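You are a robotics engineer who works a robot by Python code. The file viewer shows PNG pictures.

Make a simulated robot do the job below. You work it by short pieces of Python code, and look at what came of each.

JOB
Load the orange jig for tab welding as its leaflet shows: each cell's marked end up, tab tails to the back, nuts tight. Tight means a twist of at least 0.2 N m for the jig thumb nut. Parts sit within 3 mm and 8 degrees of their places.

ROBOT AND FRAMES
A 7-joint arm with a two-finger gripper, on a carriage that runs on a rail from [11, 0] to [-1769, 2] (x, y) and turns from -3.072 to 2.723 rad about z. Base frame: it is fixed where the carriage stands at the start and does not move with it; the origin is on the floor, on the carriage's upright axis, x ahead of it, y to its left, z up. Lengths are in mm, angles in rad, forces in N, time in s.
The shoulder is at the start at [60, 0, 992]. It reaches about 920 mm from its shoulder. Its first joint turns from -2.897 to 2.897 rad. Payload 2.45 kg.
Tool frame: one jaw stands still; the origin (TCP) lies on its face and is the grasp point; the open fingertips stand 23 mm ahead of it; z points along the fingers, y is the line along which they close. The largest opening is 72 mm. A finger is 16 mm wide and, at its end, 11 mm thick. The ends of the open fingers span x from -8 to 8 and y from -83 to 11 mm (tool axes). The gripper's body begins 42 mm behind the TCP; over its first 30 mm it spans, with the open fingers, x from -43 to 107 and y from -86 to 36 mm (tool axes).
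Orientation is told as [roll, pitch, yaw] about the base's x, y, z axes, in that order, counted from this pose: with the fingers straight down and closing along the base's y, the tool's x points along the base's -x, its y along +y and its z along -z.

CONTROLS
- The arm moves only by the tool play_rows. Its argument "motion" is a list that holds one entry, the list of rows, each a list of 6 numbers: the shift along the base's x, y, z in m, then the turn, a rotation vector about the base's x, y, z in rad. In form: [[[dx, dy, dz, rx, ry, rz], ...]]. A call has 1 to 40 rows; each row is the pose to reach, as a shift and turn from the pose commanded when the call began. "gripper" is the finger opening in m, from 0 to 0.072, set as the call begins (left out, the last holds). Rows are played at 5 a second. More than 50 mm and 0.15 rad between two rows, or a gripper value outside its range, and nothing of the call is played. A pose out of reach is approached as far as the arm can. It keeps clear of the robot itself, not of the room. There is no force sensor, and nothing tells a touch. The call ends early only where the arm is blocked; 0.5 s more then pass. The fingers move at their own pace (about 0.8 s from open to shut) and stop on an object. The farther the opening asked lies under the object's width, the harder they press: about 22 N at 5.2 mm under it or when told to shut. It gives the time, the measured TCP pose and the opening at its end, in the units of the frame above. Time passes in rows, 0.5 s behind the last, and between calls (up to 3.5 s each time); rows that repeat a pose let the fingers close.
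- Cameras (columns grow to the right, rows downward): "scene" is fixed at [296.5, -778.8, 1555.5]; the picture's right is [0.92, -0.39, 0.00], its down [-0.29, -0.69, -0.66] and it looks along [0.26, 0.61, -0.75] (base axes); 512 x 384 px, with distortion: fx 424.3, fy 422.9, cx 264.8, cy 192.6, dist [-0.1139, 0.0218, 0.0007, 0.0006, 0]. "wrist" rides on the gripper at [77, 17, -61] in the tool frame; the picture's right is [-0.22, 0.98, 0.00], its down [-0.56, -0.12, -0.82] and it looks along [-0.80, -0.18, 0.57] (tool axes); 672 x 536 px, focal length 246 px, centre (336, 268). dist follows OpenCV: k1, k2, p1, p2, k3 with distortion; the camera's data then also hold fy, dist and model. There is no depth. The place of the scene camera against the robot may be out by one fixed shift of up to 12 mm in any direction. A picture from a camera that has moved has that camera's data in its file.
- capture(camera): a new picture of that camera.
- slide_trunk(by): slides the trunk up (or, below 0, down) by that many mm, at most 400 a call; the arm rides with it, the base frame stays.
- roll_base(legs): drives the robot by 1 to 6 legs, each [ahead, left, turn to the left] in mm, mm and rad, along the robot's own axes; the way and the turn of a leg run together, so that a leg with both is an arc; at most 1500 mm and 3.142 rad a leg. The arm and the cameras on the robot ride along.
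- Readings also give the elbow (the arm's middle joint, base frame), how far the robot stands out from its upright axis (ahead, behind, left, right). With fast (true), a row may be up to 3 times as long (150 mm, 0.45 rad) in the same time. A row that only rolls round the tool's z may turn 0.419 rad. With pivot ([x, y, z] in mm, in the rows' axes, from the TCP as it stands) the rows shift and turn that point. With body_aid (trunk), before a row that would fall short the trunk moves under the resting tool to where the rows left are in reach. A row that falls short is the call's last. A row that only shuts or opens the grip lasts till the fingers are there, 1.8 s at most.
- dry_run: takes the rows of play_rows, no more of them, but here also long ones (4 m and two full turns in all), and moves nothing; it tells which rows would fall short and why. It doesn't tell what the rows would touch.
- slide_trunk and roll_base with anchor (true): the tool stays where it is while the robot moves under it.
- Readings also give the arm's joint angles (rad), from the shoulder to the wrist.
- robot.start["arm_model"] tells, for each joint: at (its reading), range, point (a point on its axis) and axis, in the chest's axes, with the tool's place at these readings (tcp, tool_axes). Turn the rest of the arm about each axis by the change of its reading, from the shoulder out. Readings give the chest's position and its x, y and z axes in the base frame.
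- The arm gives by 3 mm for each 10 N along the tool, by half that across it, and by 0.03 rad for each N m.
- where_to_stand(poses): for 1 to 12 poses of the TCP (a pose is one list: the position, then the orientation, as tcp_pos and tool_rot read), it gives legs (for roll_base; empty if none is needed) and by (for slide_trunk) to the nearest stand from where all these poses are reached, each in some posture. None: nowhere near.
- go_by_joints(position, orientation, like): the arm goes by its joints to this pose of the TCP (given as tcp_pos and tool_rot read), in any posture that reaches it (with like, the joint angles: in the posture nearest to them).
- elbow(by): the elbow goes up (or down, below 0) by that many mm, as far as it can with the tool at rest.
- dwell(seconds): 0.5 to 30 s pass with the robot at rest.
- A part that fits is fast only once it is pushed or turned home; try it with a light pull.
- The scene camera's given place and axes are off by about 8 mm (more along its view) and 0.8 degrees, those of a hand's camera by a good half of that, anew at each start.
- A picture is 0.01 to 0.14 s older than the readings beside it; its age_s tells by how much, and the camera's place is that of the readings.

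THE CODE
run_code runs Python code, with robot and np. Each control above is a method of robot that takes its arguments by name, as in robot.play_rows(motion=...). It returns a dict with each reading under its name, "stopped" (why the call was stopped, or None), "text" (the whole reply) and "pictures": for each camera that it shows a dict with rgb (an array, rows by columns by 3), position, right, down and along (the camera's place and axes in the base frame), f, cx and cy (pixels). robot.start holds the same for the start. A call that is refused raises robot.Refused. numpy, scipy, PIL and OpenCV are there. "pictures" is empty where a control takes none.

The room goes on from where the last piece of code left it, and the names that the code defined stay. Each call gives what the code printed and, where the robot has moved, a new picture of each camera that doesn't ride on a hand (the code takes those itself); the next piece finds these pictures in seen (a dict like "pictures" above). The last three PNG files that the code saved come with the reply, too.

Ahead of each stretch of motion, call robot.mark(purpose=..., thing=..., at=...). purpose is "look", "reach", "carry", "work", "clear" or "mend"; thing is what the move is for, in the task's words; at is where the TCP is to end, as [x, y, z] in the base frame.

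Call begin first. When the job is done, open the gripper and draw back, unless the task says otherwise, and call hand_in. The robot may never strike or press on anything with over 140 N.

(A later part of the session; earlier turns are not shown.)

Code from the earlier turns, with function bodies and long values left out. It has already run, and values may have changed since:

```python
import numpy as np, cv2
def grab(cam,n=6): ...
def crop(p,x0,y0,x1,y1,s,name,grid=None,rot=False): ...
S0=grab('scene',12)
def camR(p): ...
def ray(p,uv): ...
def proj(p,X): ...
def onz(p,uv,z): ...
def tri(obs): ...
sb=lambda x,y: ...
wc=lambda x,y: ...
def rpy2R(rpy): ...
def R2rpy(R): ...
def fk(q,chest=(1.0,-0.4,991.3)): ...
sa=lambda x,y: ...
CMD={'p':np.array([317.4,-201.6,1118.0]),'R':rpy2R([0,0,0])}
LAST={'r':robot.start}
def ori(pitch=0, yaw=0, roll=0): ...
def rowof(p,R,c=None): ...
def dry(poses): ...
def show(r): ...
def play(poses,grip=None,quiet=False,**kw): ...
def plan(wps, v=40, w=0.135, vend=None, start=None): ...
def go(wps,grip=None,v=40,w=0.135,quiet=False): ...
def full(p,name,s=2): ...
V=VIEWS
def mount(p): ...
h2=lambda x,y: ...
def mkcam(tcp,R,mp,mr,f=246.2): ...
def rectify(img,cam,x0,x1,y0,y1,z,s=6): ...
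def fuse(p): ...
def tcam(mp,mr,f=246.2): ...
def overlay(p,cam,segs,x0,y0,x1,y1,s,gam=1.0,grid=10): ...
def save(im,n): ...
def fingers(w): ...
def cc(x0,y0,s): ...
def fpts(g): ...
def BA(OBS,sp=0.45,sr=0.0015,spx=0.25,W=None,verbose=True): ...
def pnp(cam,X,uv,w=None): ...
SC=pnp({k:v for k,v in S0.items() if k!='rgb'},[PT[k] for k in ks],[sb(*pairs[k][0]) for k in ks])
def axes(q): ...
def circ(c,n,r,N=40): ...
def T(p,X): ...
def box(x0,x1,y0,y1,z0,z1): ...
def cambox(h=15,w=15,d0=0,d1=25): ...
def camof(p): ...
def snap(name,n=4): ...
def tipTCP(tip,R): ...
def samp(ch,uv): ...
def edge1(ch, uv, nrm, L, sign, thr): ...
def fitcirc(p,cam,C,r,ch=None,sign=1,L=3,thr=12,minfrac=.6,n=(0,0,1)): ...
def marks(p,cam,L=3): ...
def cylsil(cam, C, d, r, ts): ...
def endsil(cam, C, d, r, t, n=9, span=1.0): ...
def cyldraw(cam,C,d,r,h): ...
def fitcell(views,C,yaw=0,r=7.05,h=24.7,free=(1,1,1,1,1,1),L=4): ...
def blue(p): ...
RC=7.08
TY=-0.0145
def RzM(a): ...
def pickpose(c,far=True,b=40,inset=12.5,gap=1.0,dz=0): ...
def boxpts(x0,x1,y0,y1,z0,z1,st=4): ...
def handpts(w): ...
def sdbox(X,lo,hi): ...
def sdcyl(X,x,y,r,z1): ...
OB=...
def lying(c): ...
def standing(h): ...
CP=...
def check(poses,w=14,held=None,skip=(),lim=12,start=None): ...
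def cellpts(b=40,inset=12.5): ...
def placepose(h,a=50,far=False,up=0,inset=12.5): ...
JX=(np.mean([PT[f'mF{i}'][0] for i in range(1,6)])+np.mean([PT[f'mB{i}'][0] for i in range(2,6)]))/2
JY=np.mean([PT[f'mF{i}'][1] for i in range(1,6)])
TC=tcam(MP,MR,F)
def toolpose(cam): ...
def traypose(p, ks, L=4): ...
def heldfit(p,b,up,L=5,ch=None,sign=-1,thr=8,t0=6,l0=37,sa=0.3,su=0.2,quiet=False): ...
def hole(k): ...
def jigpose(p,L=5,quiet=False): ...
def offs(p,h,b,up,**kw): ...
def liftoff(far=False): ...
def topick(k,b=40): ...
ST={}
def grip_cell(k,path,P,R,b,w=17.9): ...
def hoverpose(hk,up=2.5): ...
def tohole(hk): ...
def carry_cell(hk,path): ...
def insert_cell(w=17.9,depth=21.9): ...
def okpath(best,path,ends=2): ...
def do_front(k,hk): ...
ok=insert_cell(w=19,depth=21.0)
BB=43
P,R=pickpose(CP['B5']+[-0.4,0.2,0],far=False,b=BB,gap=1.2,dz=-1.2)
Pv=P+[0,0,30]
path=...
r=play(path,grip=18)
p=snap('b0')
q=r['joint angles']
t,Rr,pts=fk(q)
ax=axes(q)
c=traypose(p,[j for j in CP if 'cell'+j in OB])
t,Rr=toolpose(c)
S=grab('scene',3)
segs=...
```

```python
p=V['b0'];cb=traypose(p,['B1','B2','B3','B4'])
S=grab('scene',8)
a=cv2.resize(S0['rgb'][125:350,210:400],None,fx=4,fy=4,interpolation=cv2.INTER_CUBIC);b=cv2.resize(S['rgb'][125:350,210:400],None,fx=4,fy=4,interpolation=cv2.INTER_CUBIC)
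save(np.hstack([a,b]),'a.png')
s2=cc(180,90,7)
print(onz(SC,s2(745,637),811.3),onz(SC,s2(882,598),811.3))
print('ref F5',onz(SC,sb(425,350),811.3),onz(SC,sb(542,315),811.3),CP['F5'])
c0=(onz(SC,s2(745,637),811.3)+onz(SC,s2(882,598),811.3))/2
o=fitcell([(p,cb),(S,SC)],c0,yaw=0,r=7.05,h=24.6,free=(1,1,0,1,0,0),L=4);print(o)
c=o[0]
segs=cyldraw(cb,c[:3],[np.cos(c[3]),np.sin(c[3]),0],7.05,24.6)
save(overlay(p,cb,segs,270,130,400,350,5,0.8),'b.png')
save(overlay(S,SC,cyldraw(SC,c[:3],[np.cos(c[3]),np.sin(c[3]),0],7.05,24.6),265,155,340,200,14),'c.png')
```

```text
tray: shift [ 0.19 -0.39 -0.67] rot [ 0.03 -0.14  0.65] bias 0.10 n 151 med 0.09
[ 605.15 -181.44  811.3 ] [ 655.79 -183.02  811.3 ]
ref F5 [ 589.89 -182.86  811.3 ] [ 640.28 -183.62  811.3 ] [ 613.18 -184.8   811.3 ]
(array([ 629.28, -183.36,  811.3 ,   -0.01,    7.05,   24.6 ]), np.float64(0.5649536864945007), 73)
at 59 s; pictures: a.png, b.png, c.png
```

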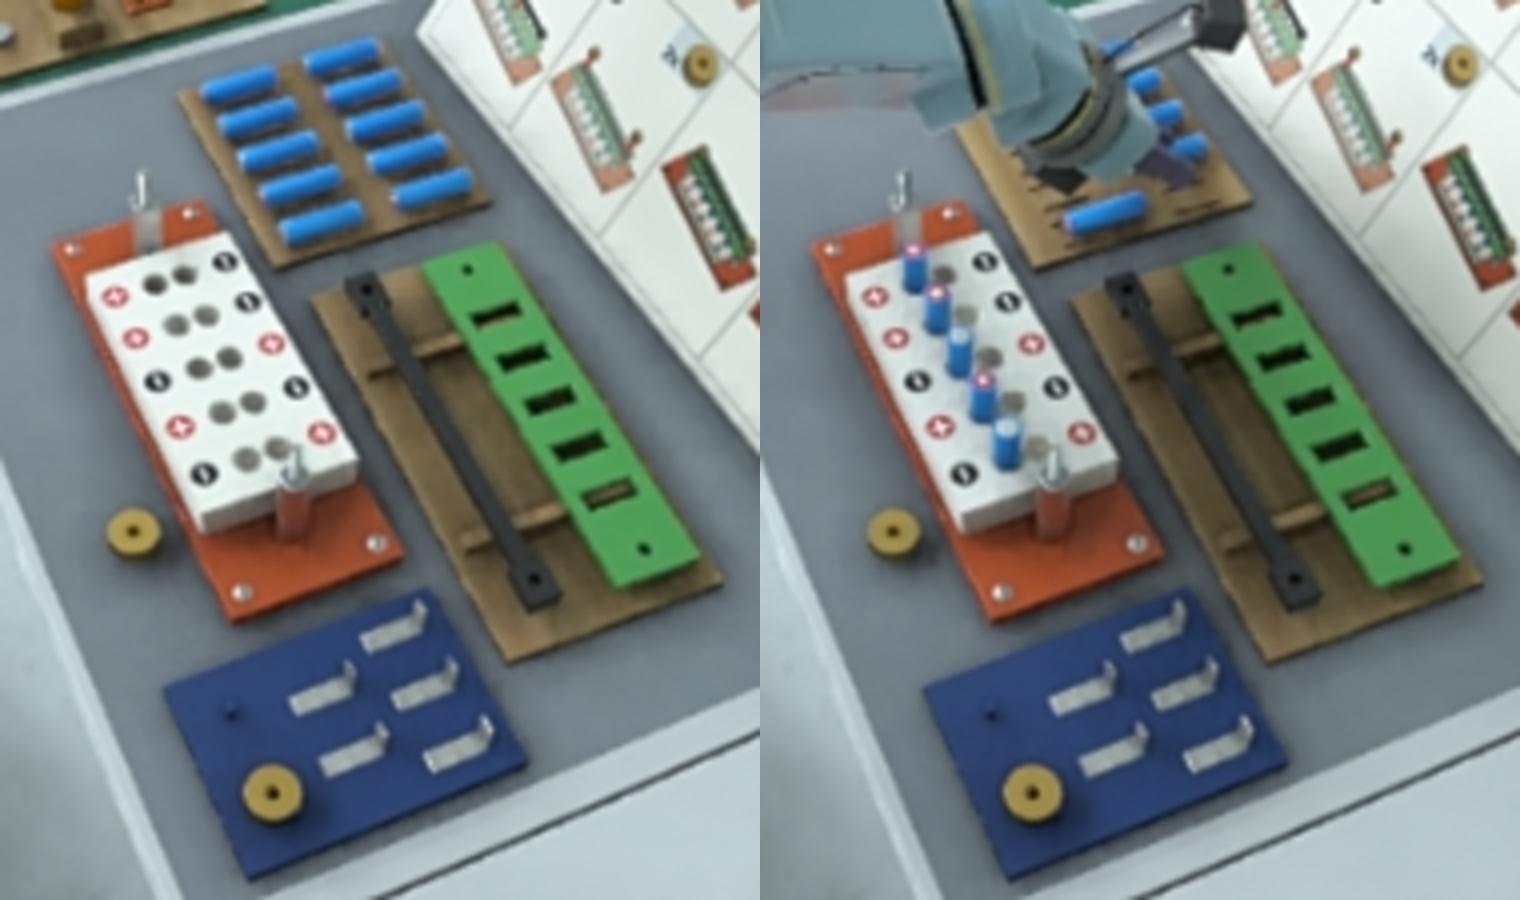

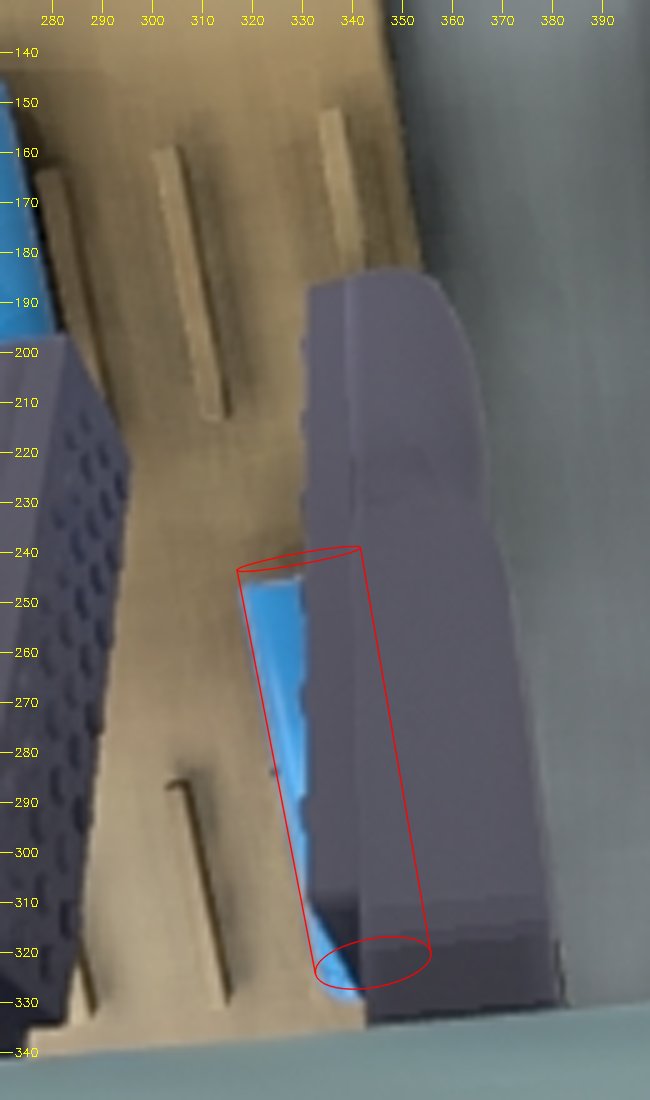

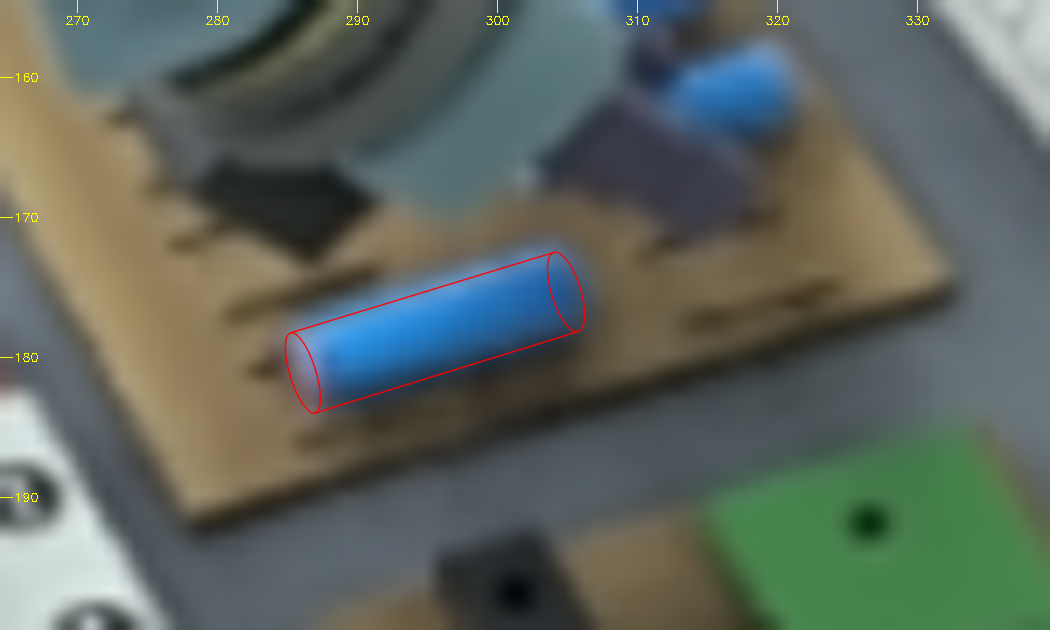

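```python
cn=np.array([627.7,-183.4,811.3]);OB['cellB5']=lying(cn)
Pm,Rm=pickpose(cn,far=False,b=30,inset=49.1,gap=1.8,dz=-0.4)
dv=CP['B5']-cn
path1=plan([(Pm+[3,0,20],Rm),(Pm,Rm)],v=14,w=.1)
check(path1,w=18.5,lim=25)
Pg=Pm-Rm[:,1]*1.4
path2=plan([(Pg+dv*.15+[0,0,2],Rm),(Pg+dv*.85+[0,0,2],Rm),(Pg+dv,Rm)],v=18,start=(Pg,Rm))
check(path2,w=14,lim=25,start=(Pg,Rm),skip=('cellB5',))
robot.mark(purpose='mend',thing='cell that shifted on the tray',at=list(Pg+dv))
r=play(path1)
p=snap('m0');cb=traypose(p,['B1','B2','B3','B4']);t,Rr=toolpose(cb);print('tcp-cmd',t-CMD['p'])
o=fitcell([(p,cb)],cn,yaw=-.01,r=7.05,h=24.6,free=(1,1,0,1,0,0),L=5);print(o);c=o[0]
save(overlay(p,cb,cyldraw(cb,c[:3],[np.cos(c[3]),np.sin(c[3]),0],7.05,24.6),230,100,420,350,4,0.8),'b.png')
```

```text
rows 5 near: {'fixed/cellB5': (2.1, 5), 'moving/cellB5': (2.2, 5), 'fixed/tray': (2.7, 5), 'moving/tray': (2.7, 5), 'moving/cellB4': (3.2, 5), 'fixed/table': (6.9, 5), 'moving/table': (6.9, 5)}
rows 5 near: {'fixed/tray': (2.7, 5), 'moving/tray': (2.7, 5), 'moving/cellB4': (5.8, 2), 'fixed/table': (6.9, 5), 'moving/table': (6.9, 5)}
t 60.1 tcp [ 640.9 -192.4  832.2] err [0.43 0.07 1.38] rerr(mrad) [0.87 0.59 2.41] grip 18.7 q [ 0.91  1.01  0.84  1.77  1.75 -0.48  0.98] stopped None
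tray: shift [ 0.41 -1.04 -1.16] rot [ 0.88 -0.03  0.14] bias 0.12 n 158 med 0.15
tcp-cmd [ 0.62 -1.13 -0.79]
(array([ 625.43, -183.64,  811.3 ,    0.  ,    7.05,   24.6 ]), np.float64(0.03382003569656012), 21)
at 60 s; pictures: scene, b.png
```

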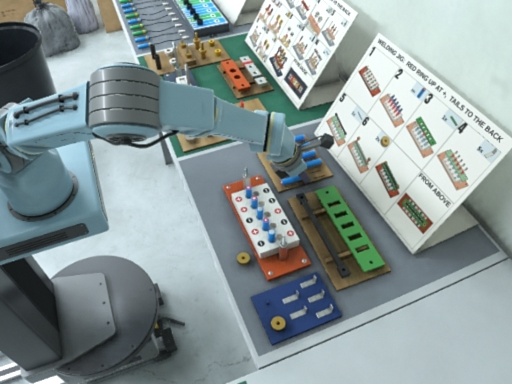

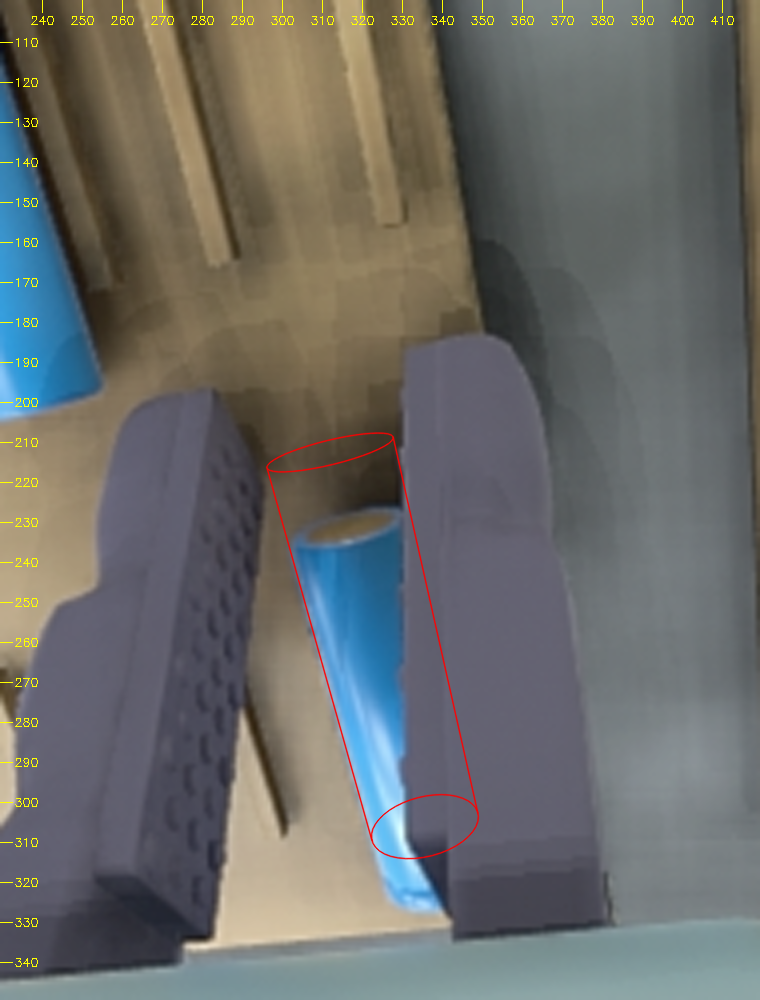

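```python
def where(p,cb,x0):
    o=fitcell([(p,cb)],[x0,-183.6,811.3],yaw=0,r=7.05,h=24.6,free=(1,1,0,1,0,0),L=4);print(o);return o[0]
s4=cc(230,100,4)
print(onz(cb,s4(350,525),811.3))
c=where(p,cb,onz(cb,s4(350,525),811.3)[0]-24.6)
a=overlay(p,cb,cyldraw(cb,c[:3],[np.cos(c[3]),np.sin(c[3]),0],7.05,24.6),260,180,380,350,5,0.8)
r=robot.dwell(seconds=1.0);LAST['r']=r;show(r)
p2=snap('m1')
b=overlay(p2,cb,cyldraw(cb,c[:3],[np.cos(c[3]),np.sin(c[3]),0],7.05,24.6),260,180,380,350,5,0.8)
save(np.hstack([a,b]),'b.png')
S=grab('scene',4)
save(overlay(S,SC,cyldraw(SC,c[:3],[np.cos(c[3]),np.sin(c[3]),0],7.05,24.6),235,135,340,200,10),'c.png')
```

```text
[ 641.54 -183.84  811.3 ]
(array([ 616.69, -183.63,  811.3 ,    0.  ,    7.05,   24.6 ]), np.float64(0.05718301168810244), 27)
t 61.1 tcp [ 640.9 -192.3  832.5] err [0.43 0.17 1.68] rerr(mrad) [1.76 1.57 1.91] grip 18.7 q [ 0.91  1.01  0.84  1.77  1.75 -0.48  0.98] stopped None
at 61 s; pictures: scene, b.png, c.png
```

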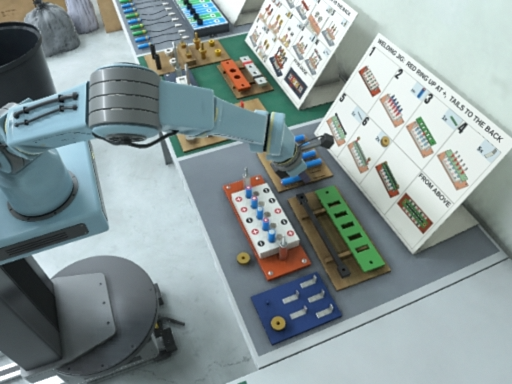

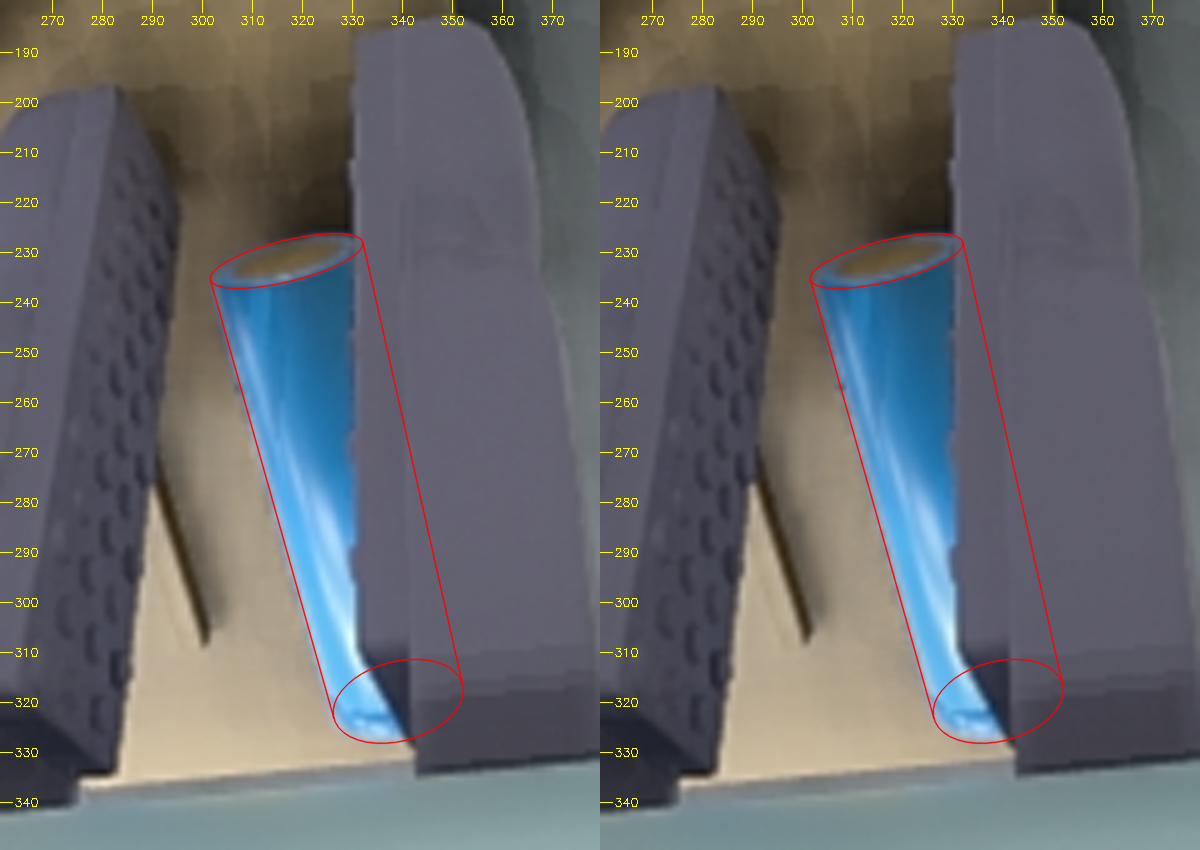

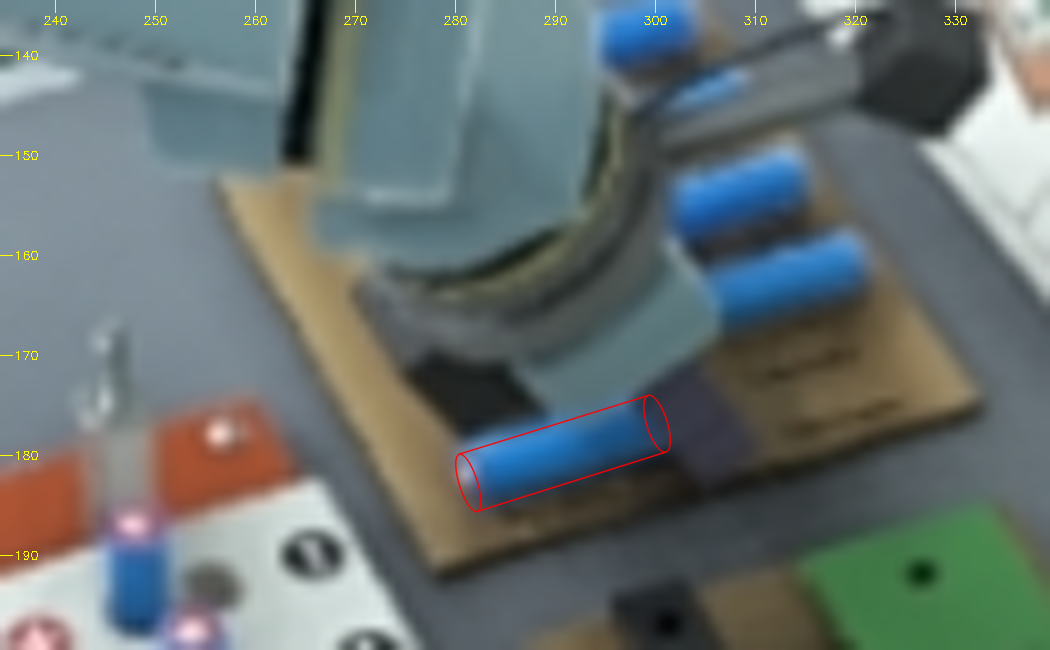

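```python
cn=np.array([616.7,-183.63,811.3]);OB['cellB5']=lying(cn)
Pm,Rm=pickpose(cn,far=False,b=30,inset=48.6,gap=0.6,dz=-0.2)
print(Pm-CMD['p'])
r=play([((Pm+CMD['p'])/2+[0,-0.4,0],Rm),(Pm,Rm)])
r=play([(Pm+[0,0.6,0],Rm)],grip=8)
p=snap('m2');cb=traypose(p,['B1','B2','B3','B4']);t,Rr=toolpose(cb);print('tcp-cmd',t-CMD['p'])
c=where(p,cb,616.7)
save(overlay(p,cb,cyldraw(cb,c[:3],[np.cos(c[3]),np.sin(c[3]),0],7.05,24.6),230,140,420,350,4,0.8),'b.png')
```

```text
[-11.48   0.98   0.2 ]
t 61.9 tcp [ 628.  -192.2  831.6] err [-0.99 -0.71  0.58] rerr(mrad) [1.76 1.57 1.91] grip 18.7 q [ 0.92  0.98  0.82  1.81  1.69 -0.46  1.04] stopped None
t 62.5 tcp [ 629.1 -190.2  831.1] err [0.11 0.69 0.08] rerr(mrad) [1.76 1.57 1.91] grip 13.0 q [ 0.92  0.98  0.82  1.81  1.69 -0.46  1.04] stopped None
tray: shift [-0.06 -0.66 -0.44] rot [-0.73 -0.09  1.09] bias 0.10 n 125 med 0.11
tcp-cmd [ 0.04 -0.45 -0.37]
(array([ 616.55, -183.94,  811.3 ,   -0.02,    7.05,   24.6 ]), np.float64(0.08245653826646278), 24)
at 63 s; pictures: scene, b.png
```

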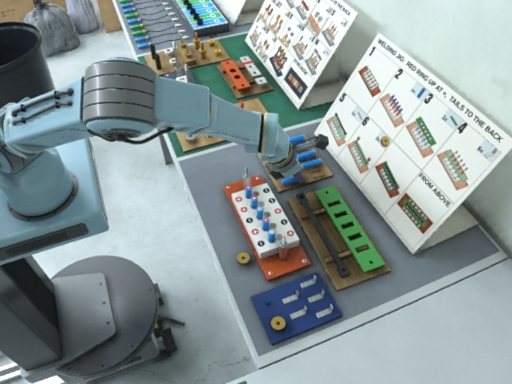

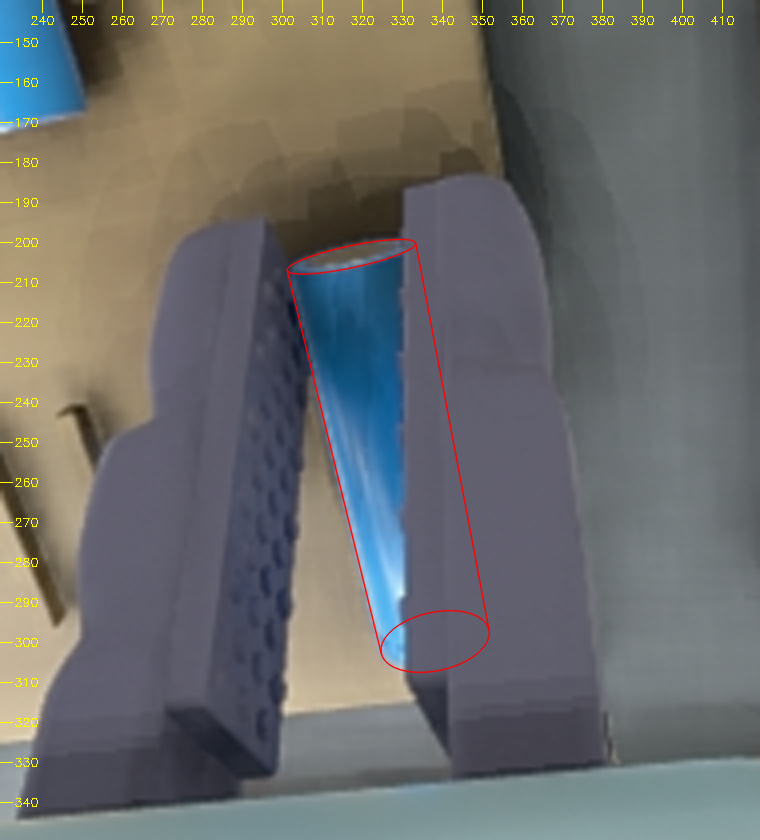

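```python
Pg=CMD['p'].copy();dv=CP['B5']-[616.55,-183.94,811.3]
r=go([(Pg+dv*.06+[0,0,5],Rm),(Pg+dv*.9+[0,0,5],Rm),(Pg+dv+[0,0,0.2],Rm)],v=20)
r=play([(CMD['p']+[0,-1.3,0],Rm)],grip=18.5)
OB['cellB5']=lying(CP['B5'])
p=snap('m3');cb=traypose(p,['B1','B2','B3','B4']);t,Rr=toolpose(cb);print('tcp-cmd',t-CMD['p'])
o=fitcell([(p,cb)],CP['B5'],yaw=-.015,r=7.05,h=24.6,free=(1,1,0,1,0,0),L=5);print(o);c=o[0]
save(overlay(p,cb,cyldraw(cb,c[:3],[np.cos(c[3]),np.sin(c[3]),0],7.05,24.6),200,140,420,350,4,0.8),'b.png')
full(p,'a.png')
```

```text
t 64.0 tcp [ 697.3 -192.7  830.6] err [-0.32  0.05 -0.62] rerr(mrad) [0.02 1.6  0.91] grip 12.8 q [ 0.84  1.11  0.89  1.54  1.94 -0.6   0.8 ] stopped None
t 64.5 tcp [ 696.9 -194.   832. ] err [-0.72  0.05  0.78] rerr(mrad) [1.76 1.57 1.91] grip 18.9 q [ 0.84  1.11  0.89  1.54  1.94 -0.6   0.8 ] stopped None
tray: shift [ 0.21 -0.18 -1.16] rot [-0.31 -0.59  0.13] bias 0.07 n 104 med 0.10
tcp-cmd [ 0.05 -0.22 -1.02]
(array([ 685.6 , -186.41,  811.3 ,   -0.03,    7.05,   24.6 ]), np.float64(0.08997809131007382), 25)
at 65 s; pictures: scene, b.png, a.png
```

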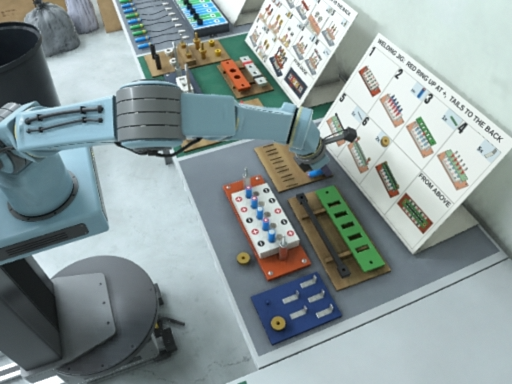

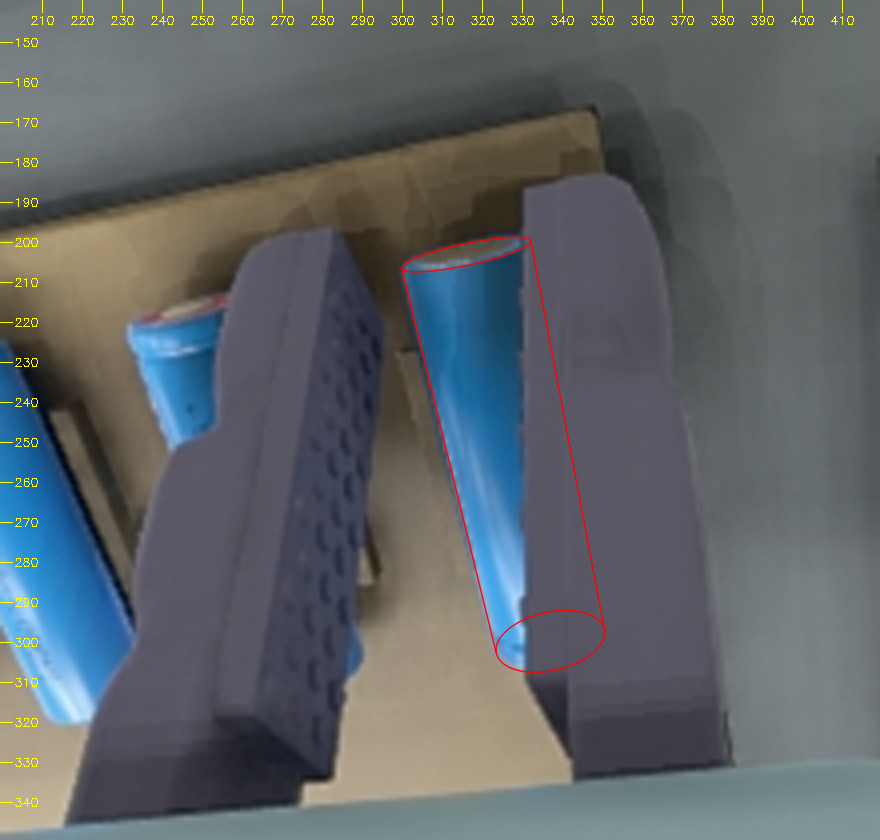

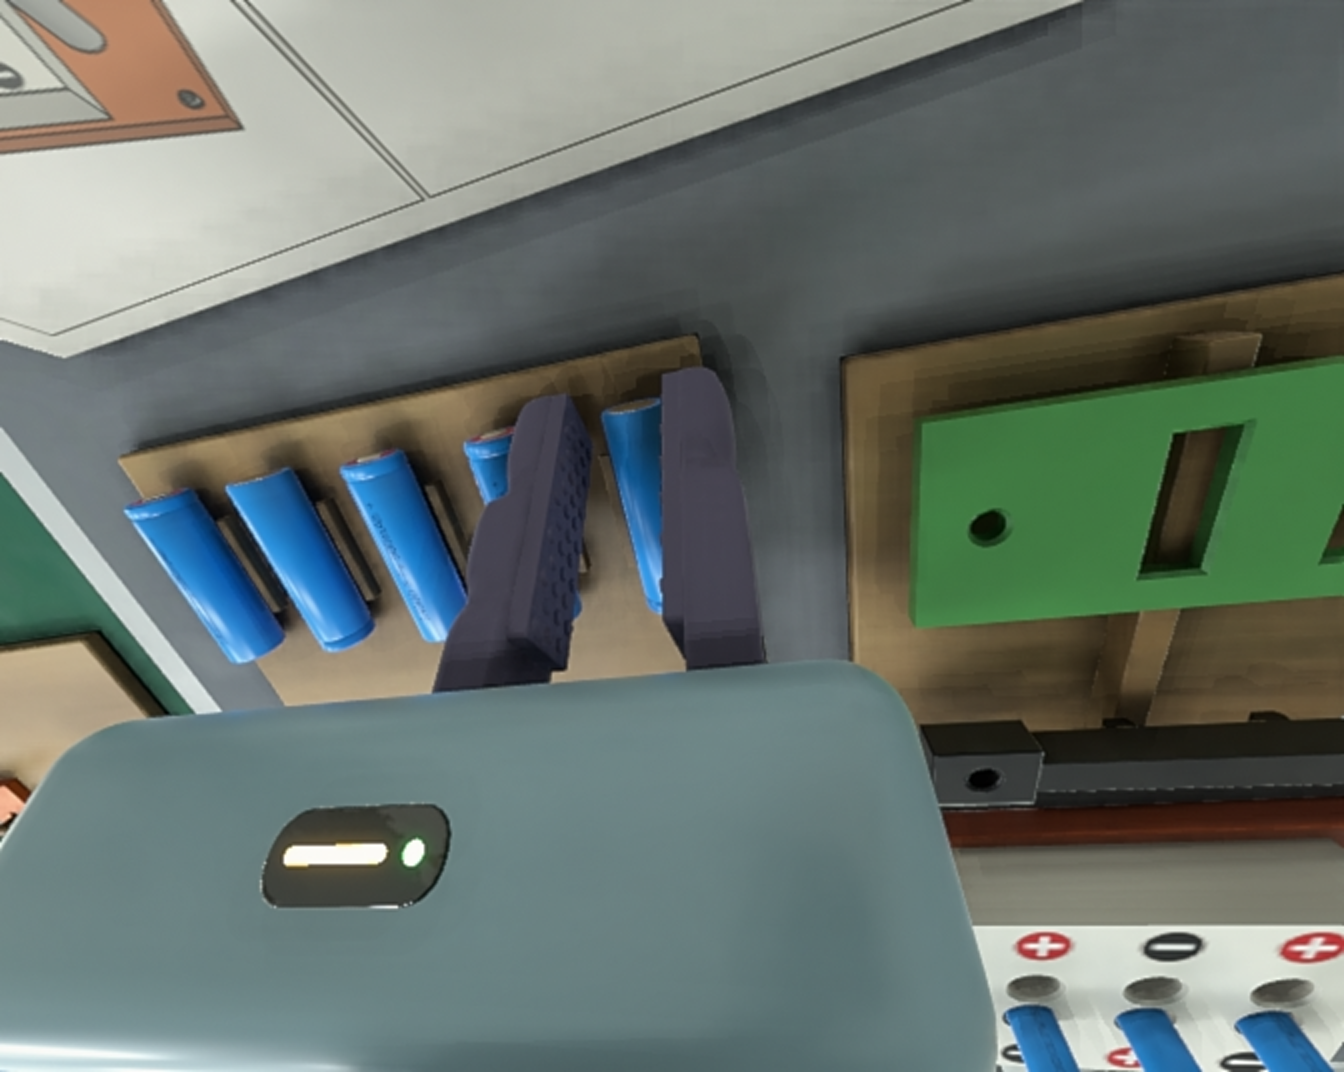

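```python
CP['B5']=np.array([685.5,-186.2,811.3])
P,R=pickpose(CP['B5']+[-0.3,0.2,0],far=False,b=BB,gap=1.4,dz=-0.4)
path=plan([(CMD['p']+[-4,-0.6,9],RzM(TY)@ori(-32,180)),(P+[2,-0.3,10],R),(P,R)],v=16,w=.09)
best=check(path,w=18.5,lim=20)
robot.mark(purpose='reach',thing='cell',at=list(P))
r=play(path)
p=snap('m4')
o=fitcell([(p,camof(p))],CP['B5'],yaw=-.015,r=7.05,h=24.6,free=(1,1,0,1,0,0),L=5);print(o);c=o[0]
if abs(c[0]-685.5)<1.5 and o[2]>40:
    OB.pop('cellB5')
    r=play([(P-R[:,1]*1.0,R)],grip=8)
    p=snap('gB5')
    cb=traypose(p,['B1','B2','B3','B4']);t,Rr=toolpose(cb);up=811.3-(t+Rr[:,2]*23)[2];print('tcp-cmd',t-CMD['p'],'up',up)
    G,d,l=heldfit(p,BB,up-.2,ch=blue(p),su=5);G,d,l=heldfit(p,BB,up-.2,ch=blue(p));ST.update(k='B5',up=up-.2,b=BB,held=(G,d,l))
    save(overlay(p,TC,cyldraw(TC,G+d*(l-24.7),d,RC,24.7),60,60,440,290,4),'a.png')
else: full(p,'a.png')
```

```text
rows 5 near: {'fixed/tray': (1.2, 5), 'moving/tray': (1.2, 5), 'fixed/cellB5': (1.3, 5), 'moving/cellB4': (2.0, 5), 'moving/cellB5': (2.8, 1), 'fixed/table': (5.4, 5), 'moving/table': (5.4, 5), 'palm/bar': (19.6, 5)}
t 66.0 tcp [ 657.2 -193.6  828.9] err [0.01 0.47 1.18] rerr(mrad) [ 2.19 -0.54  0.95] grip 18.9 q [ 1.    1.11  0.95  1.83  1.05 -0.5   1.55] stopped None
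(array([ 685.97, -186.14,  811.3 ,   -0.02,    7.05,   24.6 ]), np.float64(0.08810579408992752), 54)
t 66.9 tcp [ 655.8 -193.1  829. ] err [-1.41 -0.03  1.28] rerr(mrad) [ 0.72 -0.52 -0.41] grip 12.9 q [ 1.    1.11  0.95  1.83  1.05 -0.5   1.55] stopped None
tray: shift [ 0.14 -0.24 -0.35] rot [ 1.04  0.01 -0.21] bias 0.12 n 165 med 0.14
tcp-cmd [-0.38 -0.26  0.06] up 0.3279224984572693
held: up -1.48 y -7.19 ang 43.05 side -0.22 len 38.53 bias 0.34 n=59 med 0.07
held: up 0.12 y -6.85 ang 43.07 side -0.25 len 37.91 bias 0.10 n=59 med 0.07
at 67 s; pictures: scene, a.png
```

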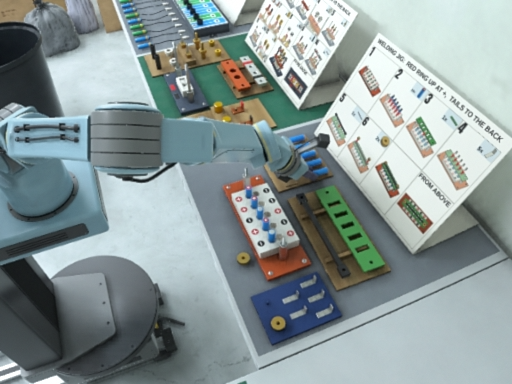

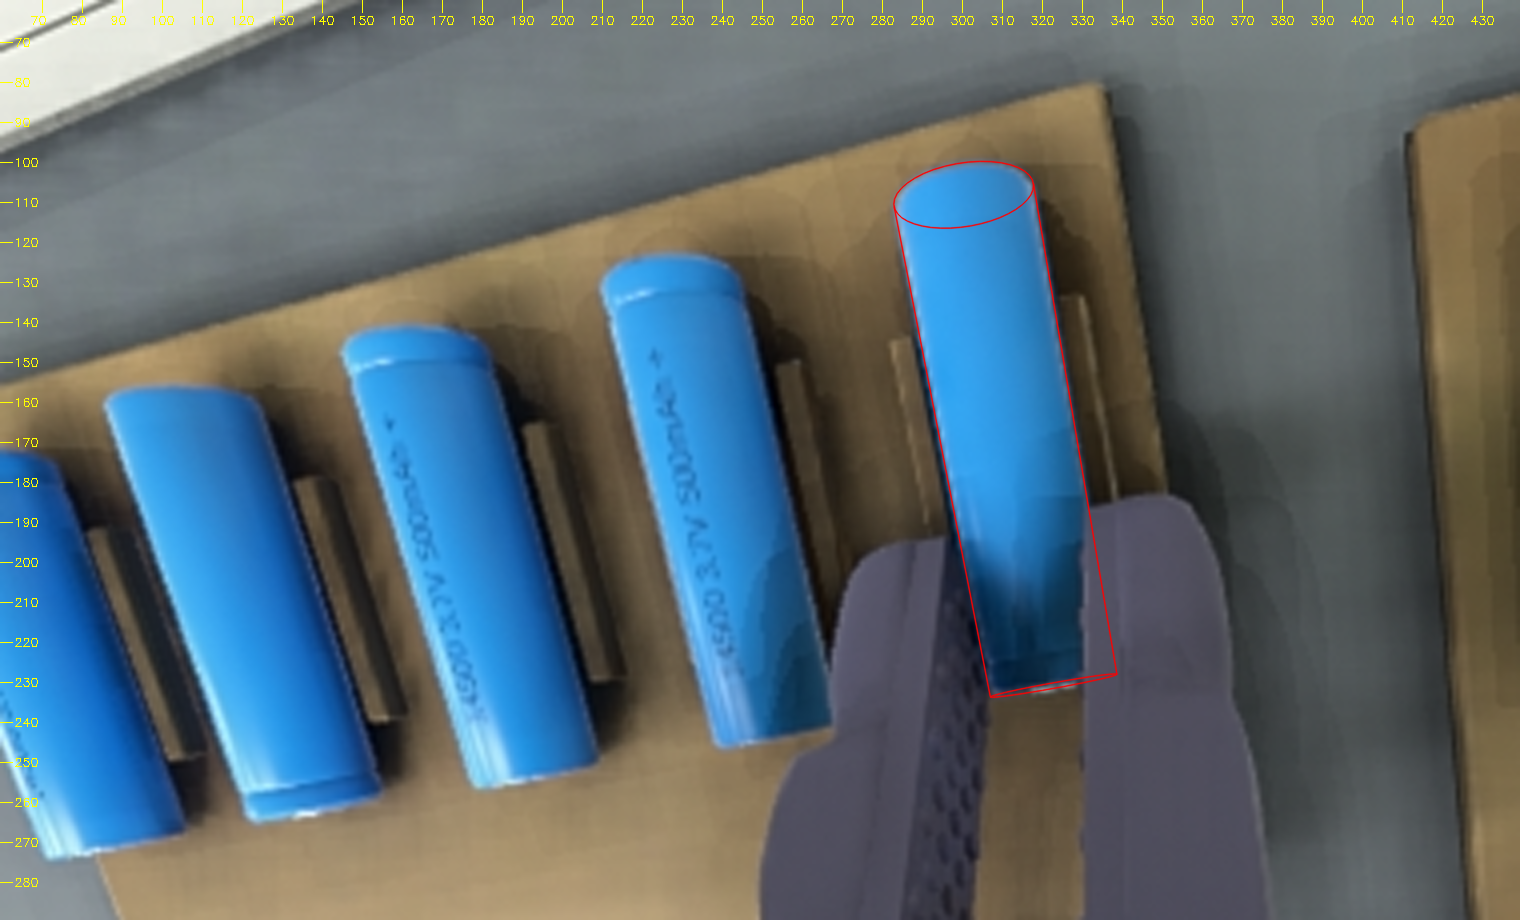

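```python
def cellheld():
    G,d,l=ST['held'];return np.vstack([circ(G+d*t,d,RC,16) for t in np.linspace(l-49.4,l,8)])
def tohole_b(hk,up=2.8):
    Ph,Rh=hoverpose(hk,up);P=CMD['p'];R=CMD['R']
    return plan([(P+[-2,0,30],R),((622,P[1]*.62+Ph[1]*.38,918),ori(-10,180)),((562,P[1]*.1+Ph[1]*.9,932),ori(30,180)),(Ph+[0,0,16],Rh)],v=42,w=.14)+[(Ph+[0,0,6],Rh),(Ph,Rh)]
path=tohole_b('B5',4.5);best=check(path,held=cellheld(),lim=16)
r=dry(path+[(path[-1][0]-[0,0,26],path[-1][1])])
if okpath(best,path) and 'every row' in r['text']: carry_cell('B5',path);full(V['hB5'],'b.png')
```

```text
rows 15 near: {'held/sF5': (3.3, 15), 'held/block': (4.7, 15), 'moving/cellB4': (7.5, 1), 'held/tray': (7.9, 1), 'fixed/tray': (9.4, 1), 'moving/tray': (9.4, 1), 'held/table': (12.1, 1), 'fixed/table': (13.6, 1), 'moving/table': (13.6, 1), 'fixed/stud2': (14.8, 15)}
every row is in reach
t 71.3 tcp [ 534.9 -339.9  890.1] err [-0.6   1.19  0.59] rerr(mrad) [ 2.05 -1.3   1.4 ] grip 12.9 q [ 0.35  1.2  -0.45  0.85 -0.89  2.29  1.64] stopped None
jig: shift [ 1.   -0.28 -0.28] rot [ 0.34 -2.52  0.41] 5 marks rms 0.06
held: up 0.12 y -7.11 ang 43.32 side 0.63 len 38.38 bias -0.97 n=59 med 0.25
bottom-hole [0.78 0.12 3.47] tilt mrad [ -1.95 -10.02] tcp-cmd [ 0.76  0.11 -0.11]
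at 71 s; pictures: scene, a.png, b.png
```

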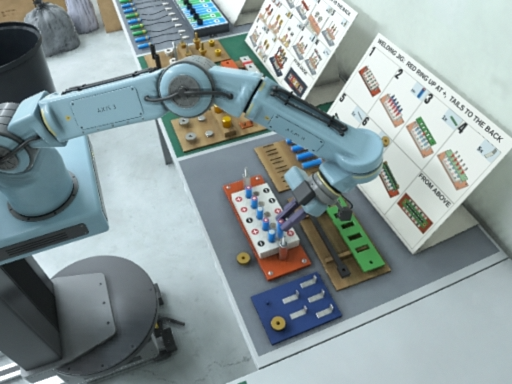

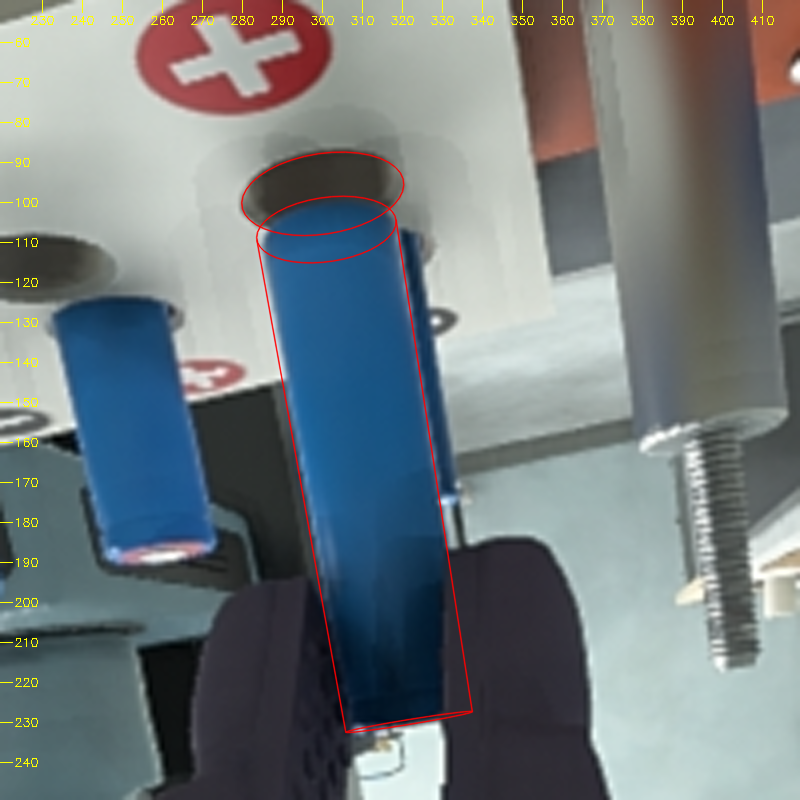

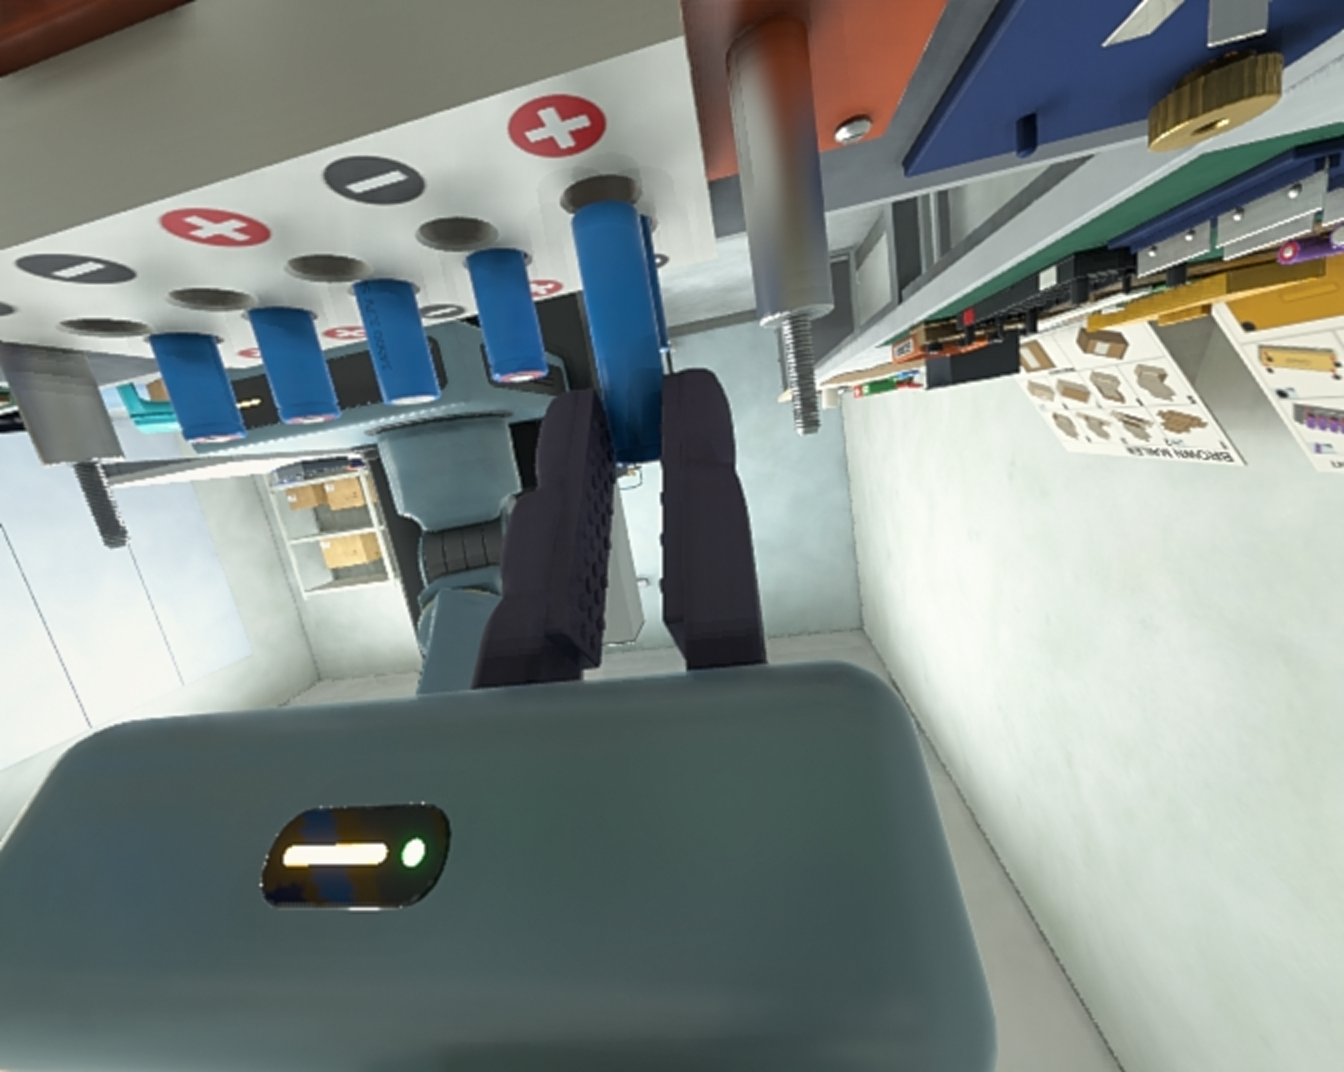

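```python
ST['e'][1]=0.05
ok=insert_cell(w=18.3,depth=21.8);print(ok)
```

```text
t 72.9 tcp [ 535.  -342.1  864.5] err [ 0.28 -0.96  0.26] rerr(mrad) [ 2.74 -4.3   0.67] grip 12.9 q [ 0.35  1.23 -0.44  0.86 -0.84  2.22  1.69] stopped None
jig: shift [ 0.63  0.76 -0.14] rot [ 1.03 -0.15 -2.04] 4 marks rms 0.05
pred bottom [  0.06   0.35 -21.69] tcp-cmd [ 0.85  0.26 -0.03] top edge px [-0.43 -0.21]
t 73.5 tcp [ 535.  -341.1  864.2] err [ 0.28  1.04 -0.04] rerr(mrad) [ 2.74 -4.3   0.67] grip 17.7 q [ 0.35  1.23 -0.44  0.86 -0.84  2.22  1.69] stopped None
True
at 74 s; pictures: scene, b.png
```

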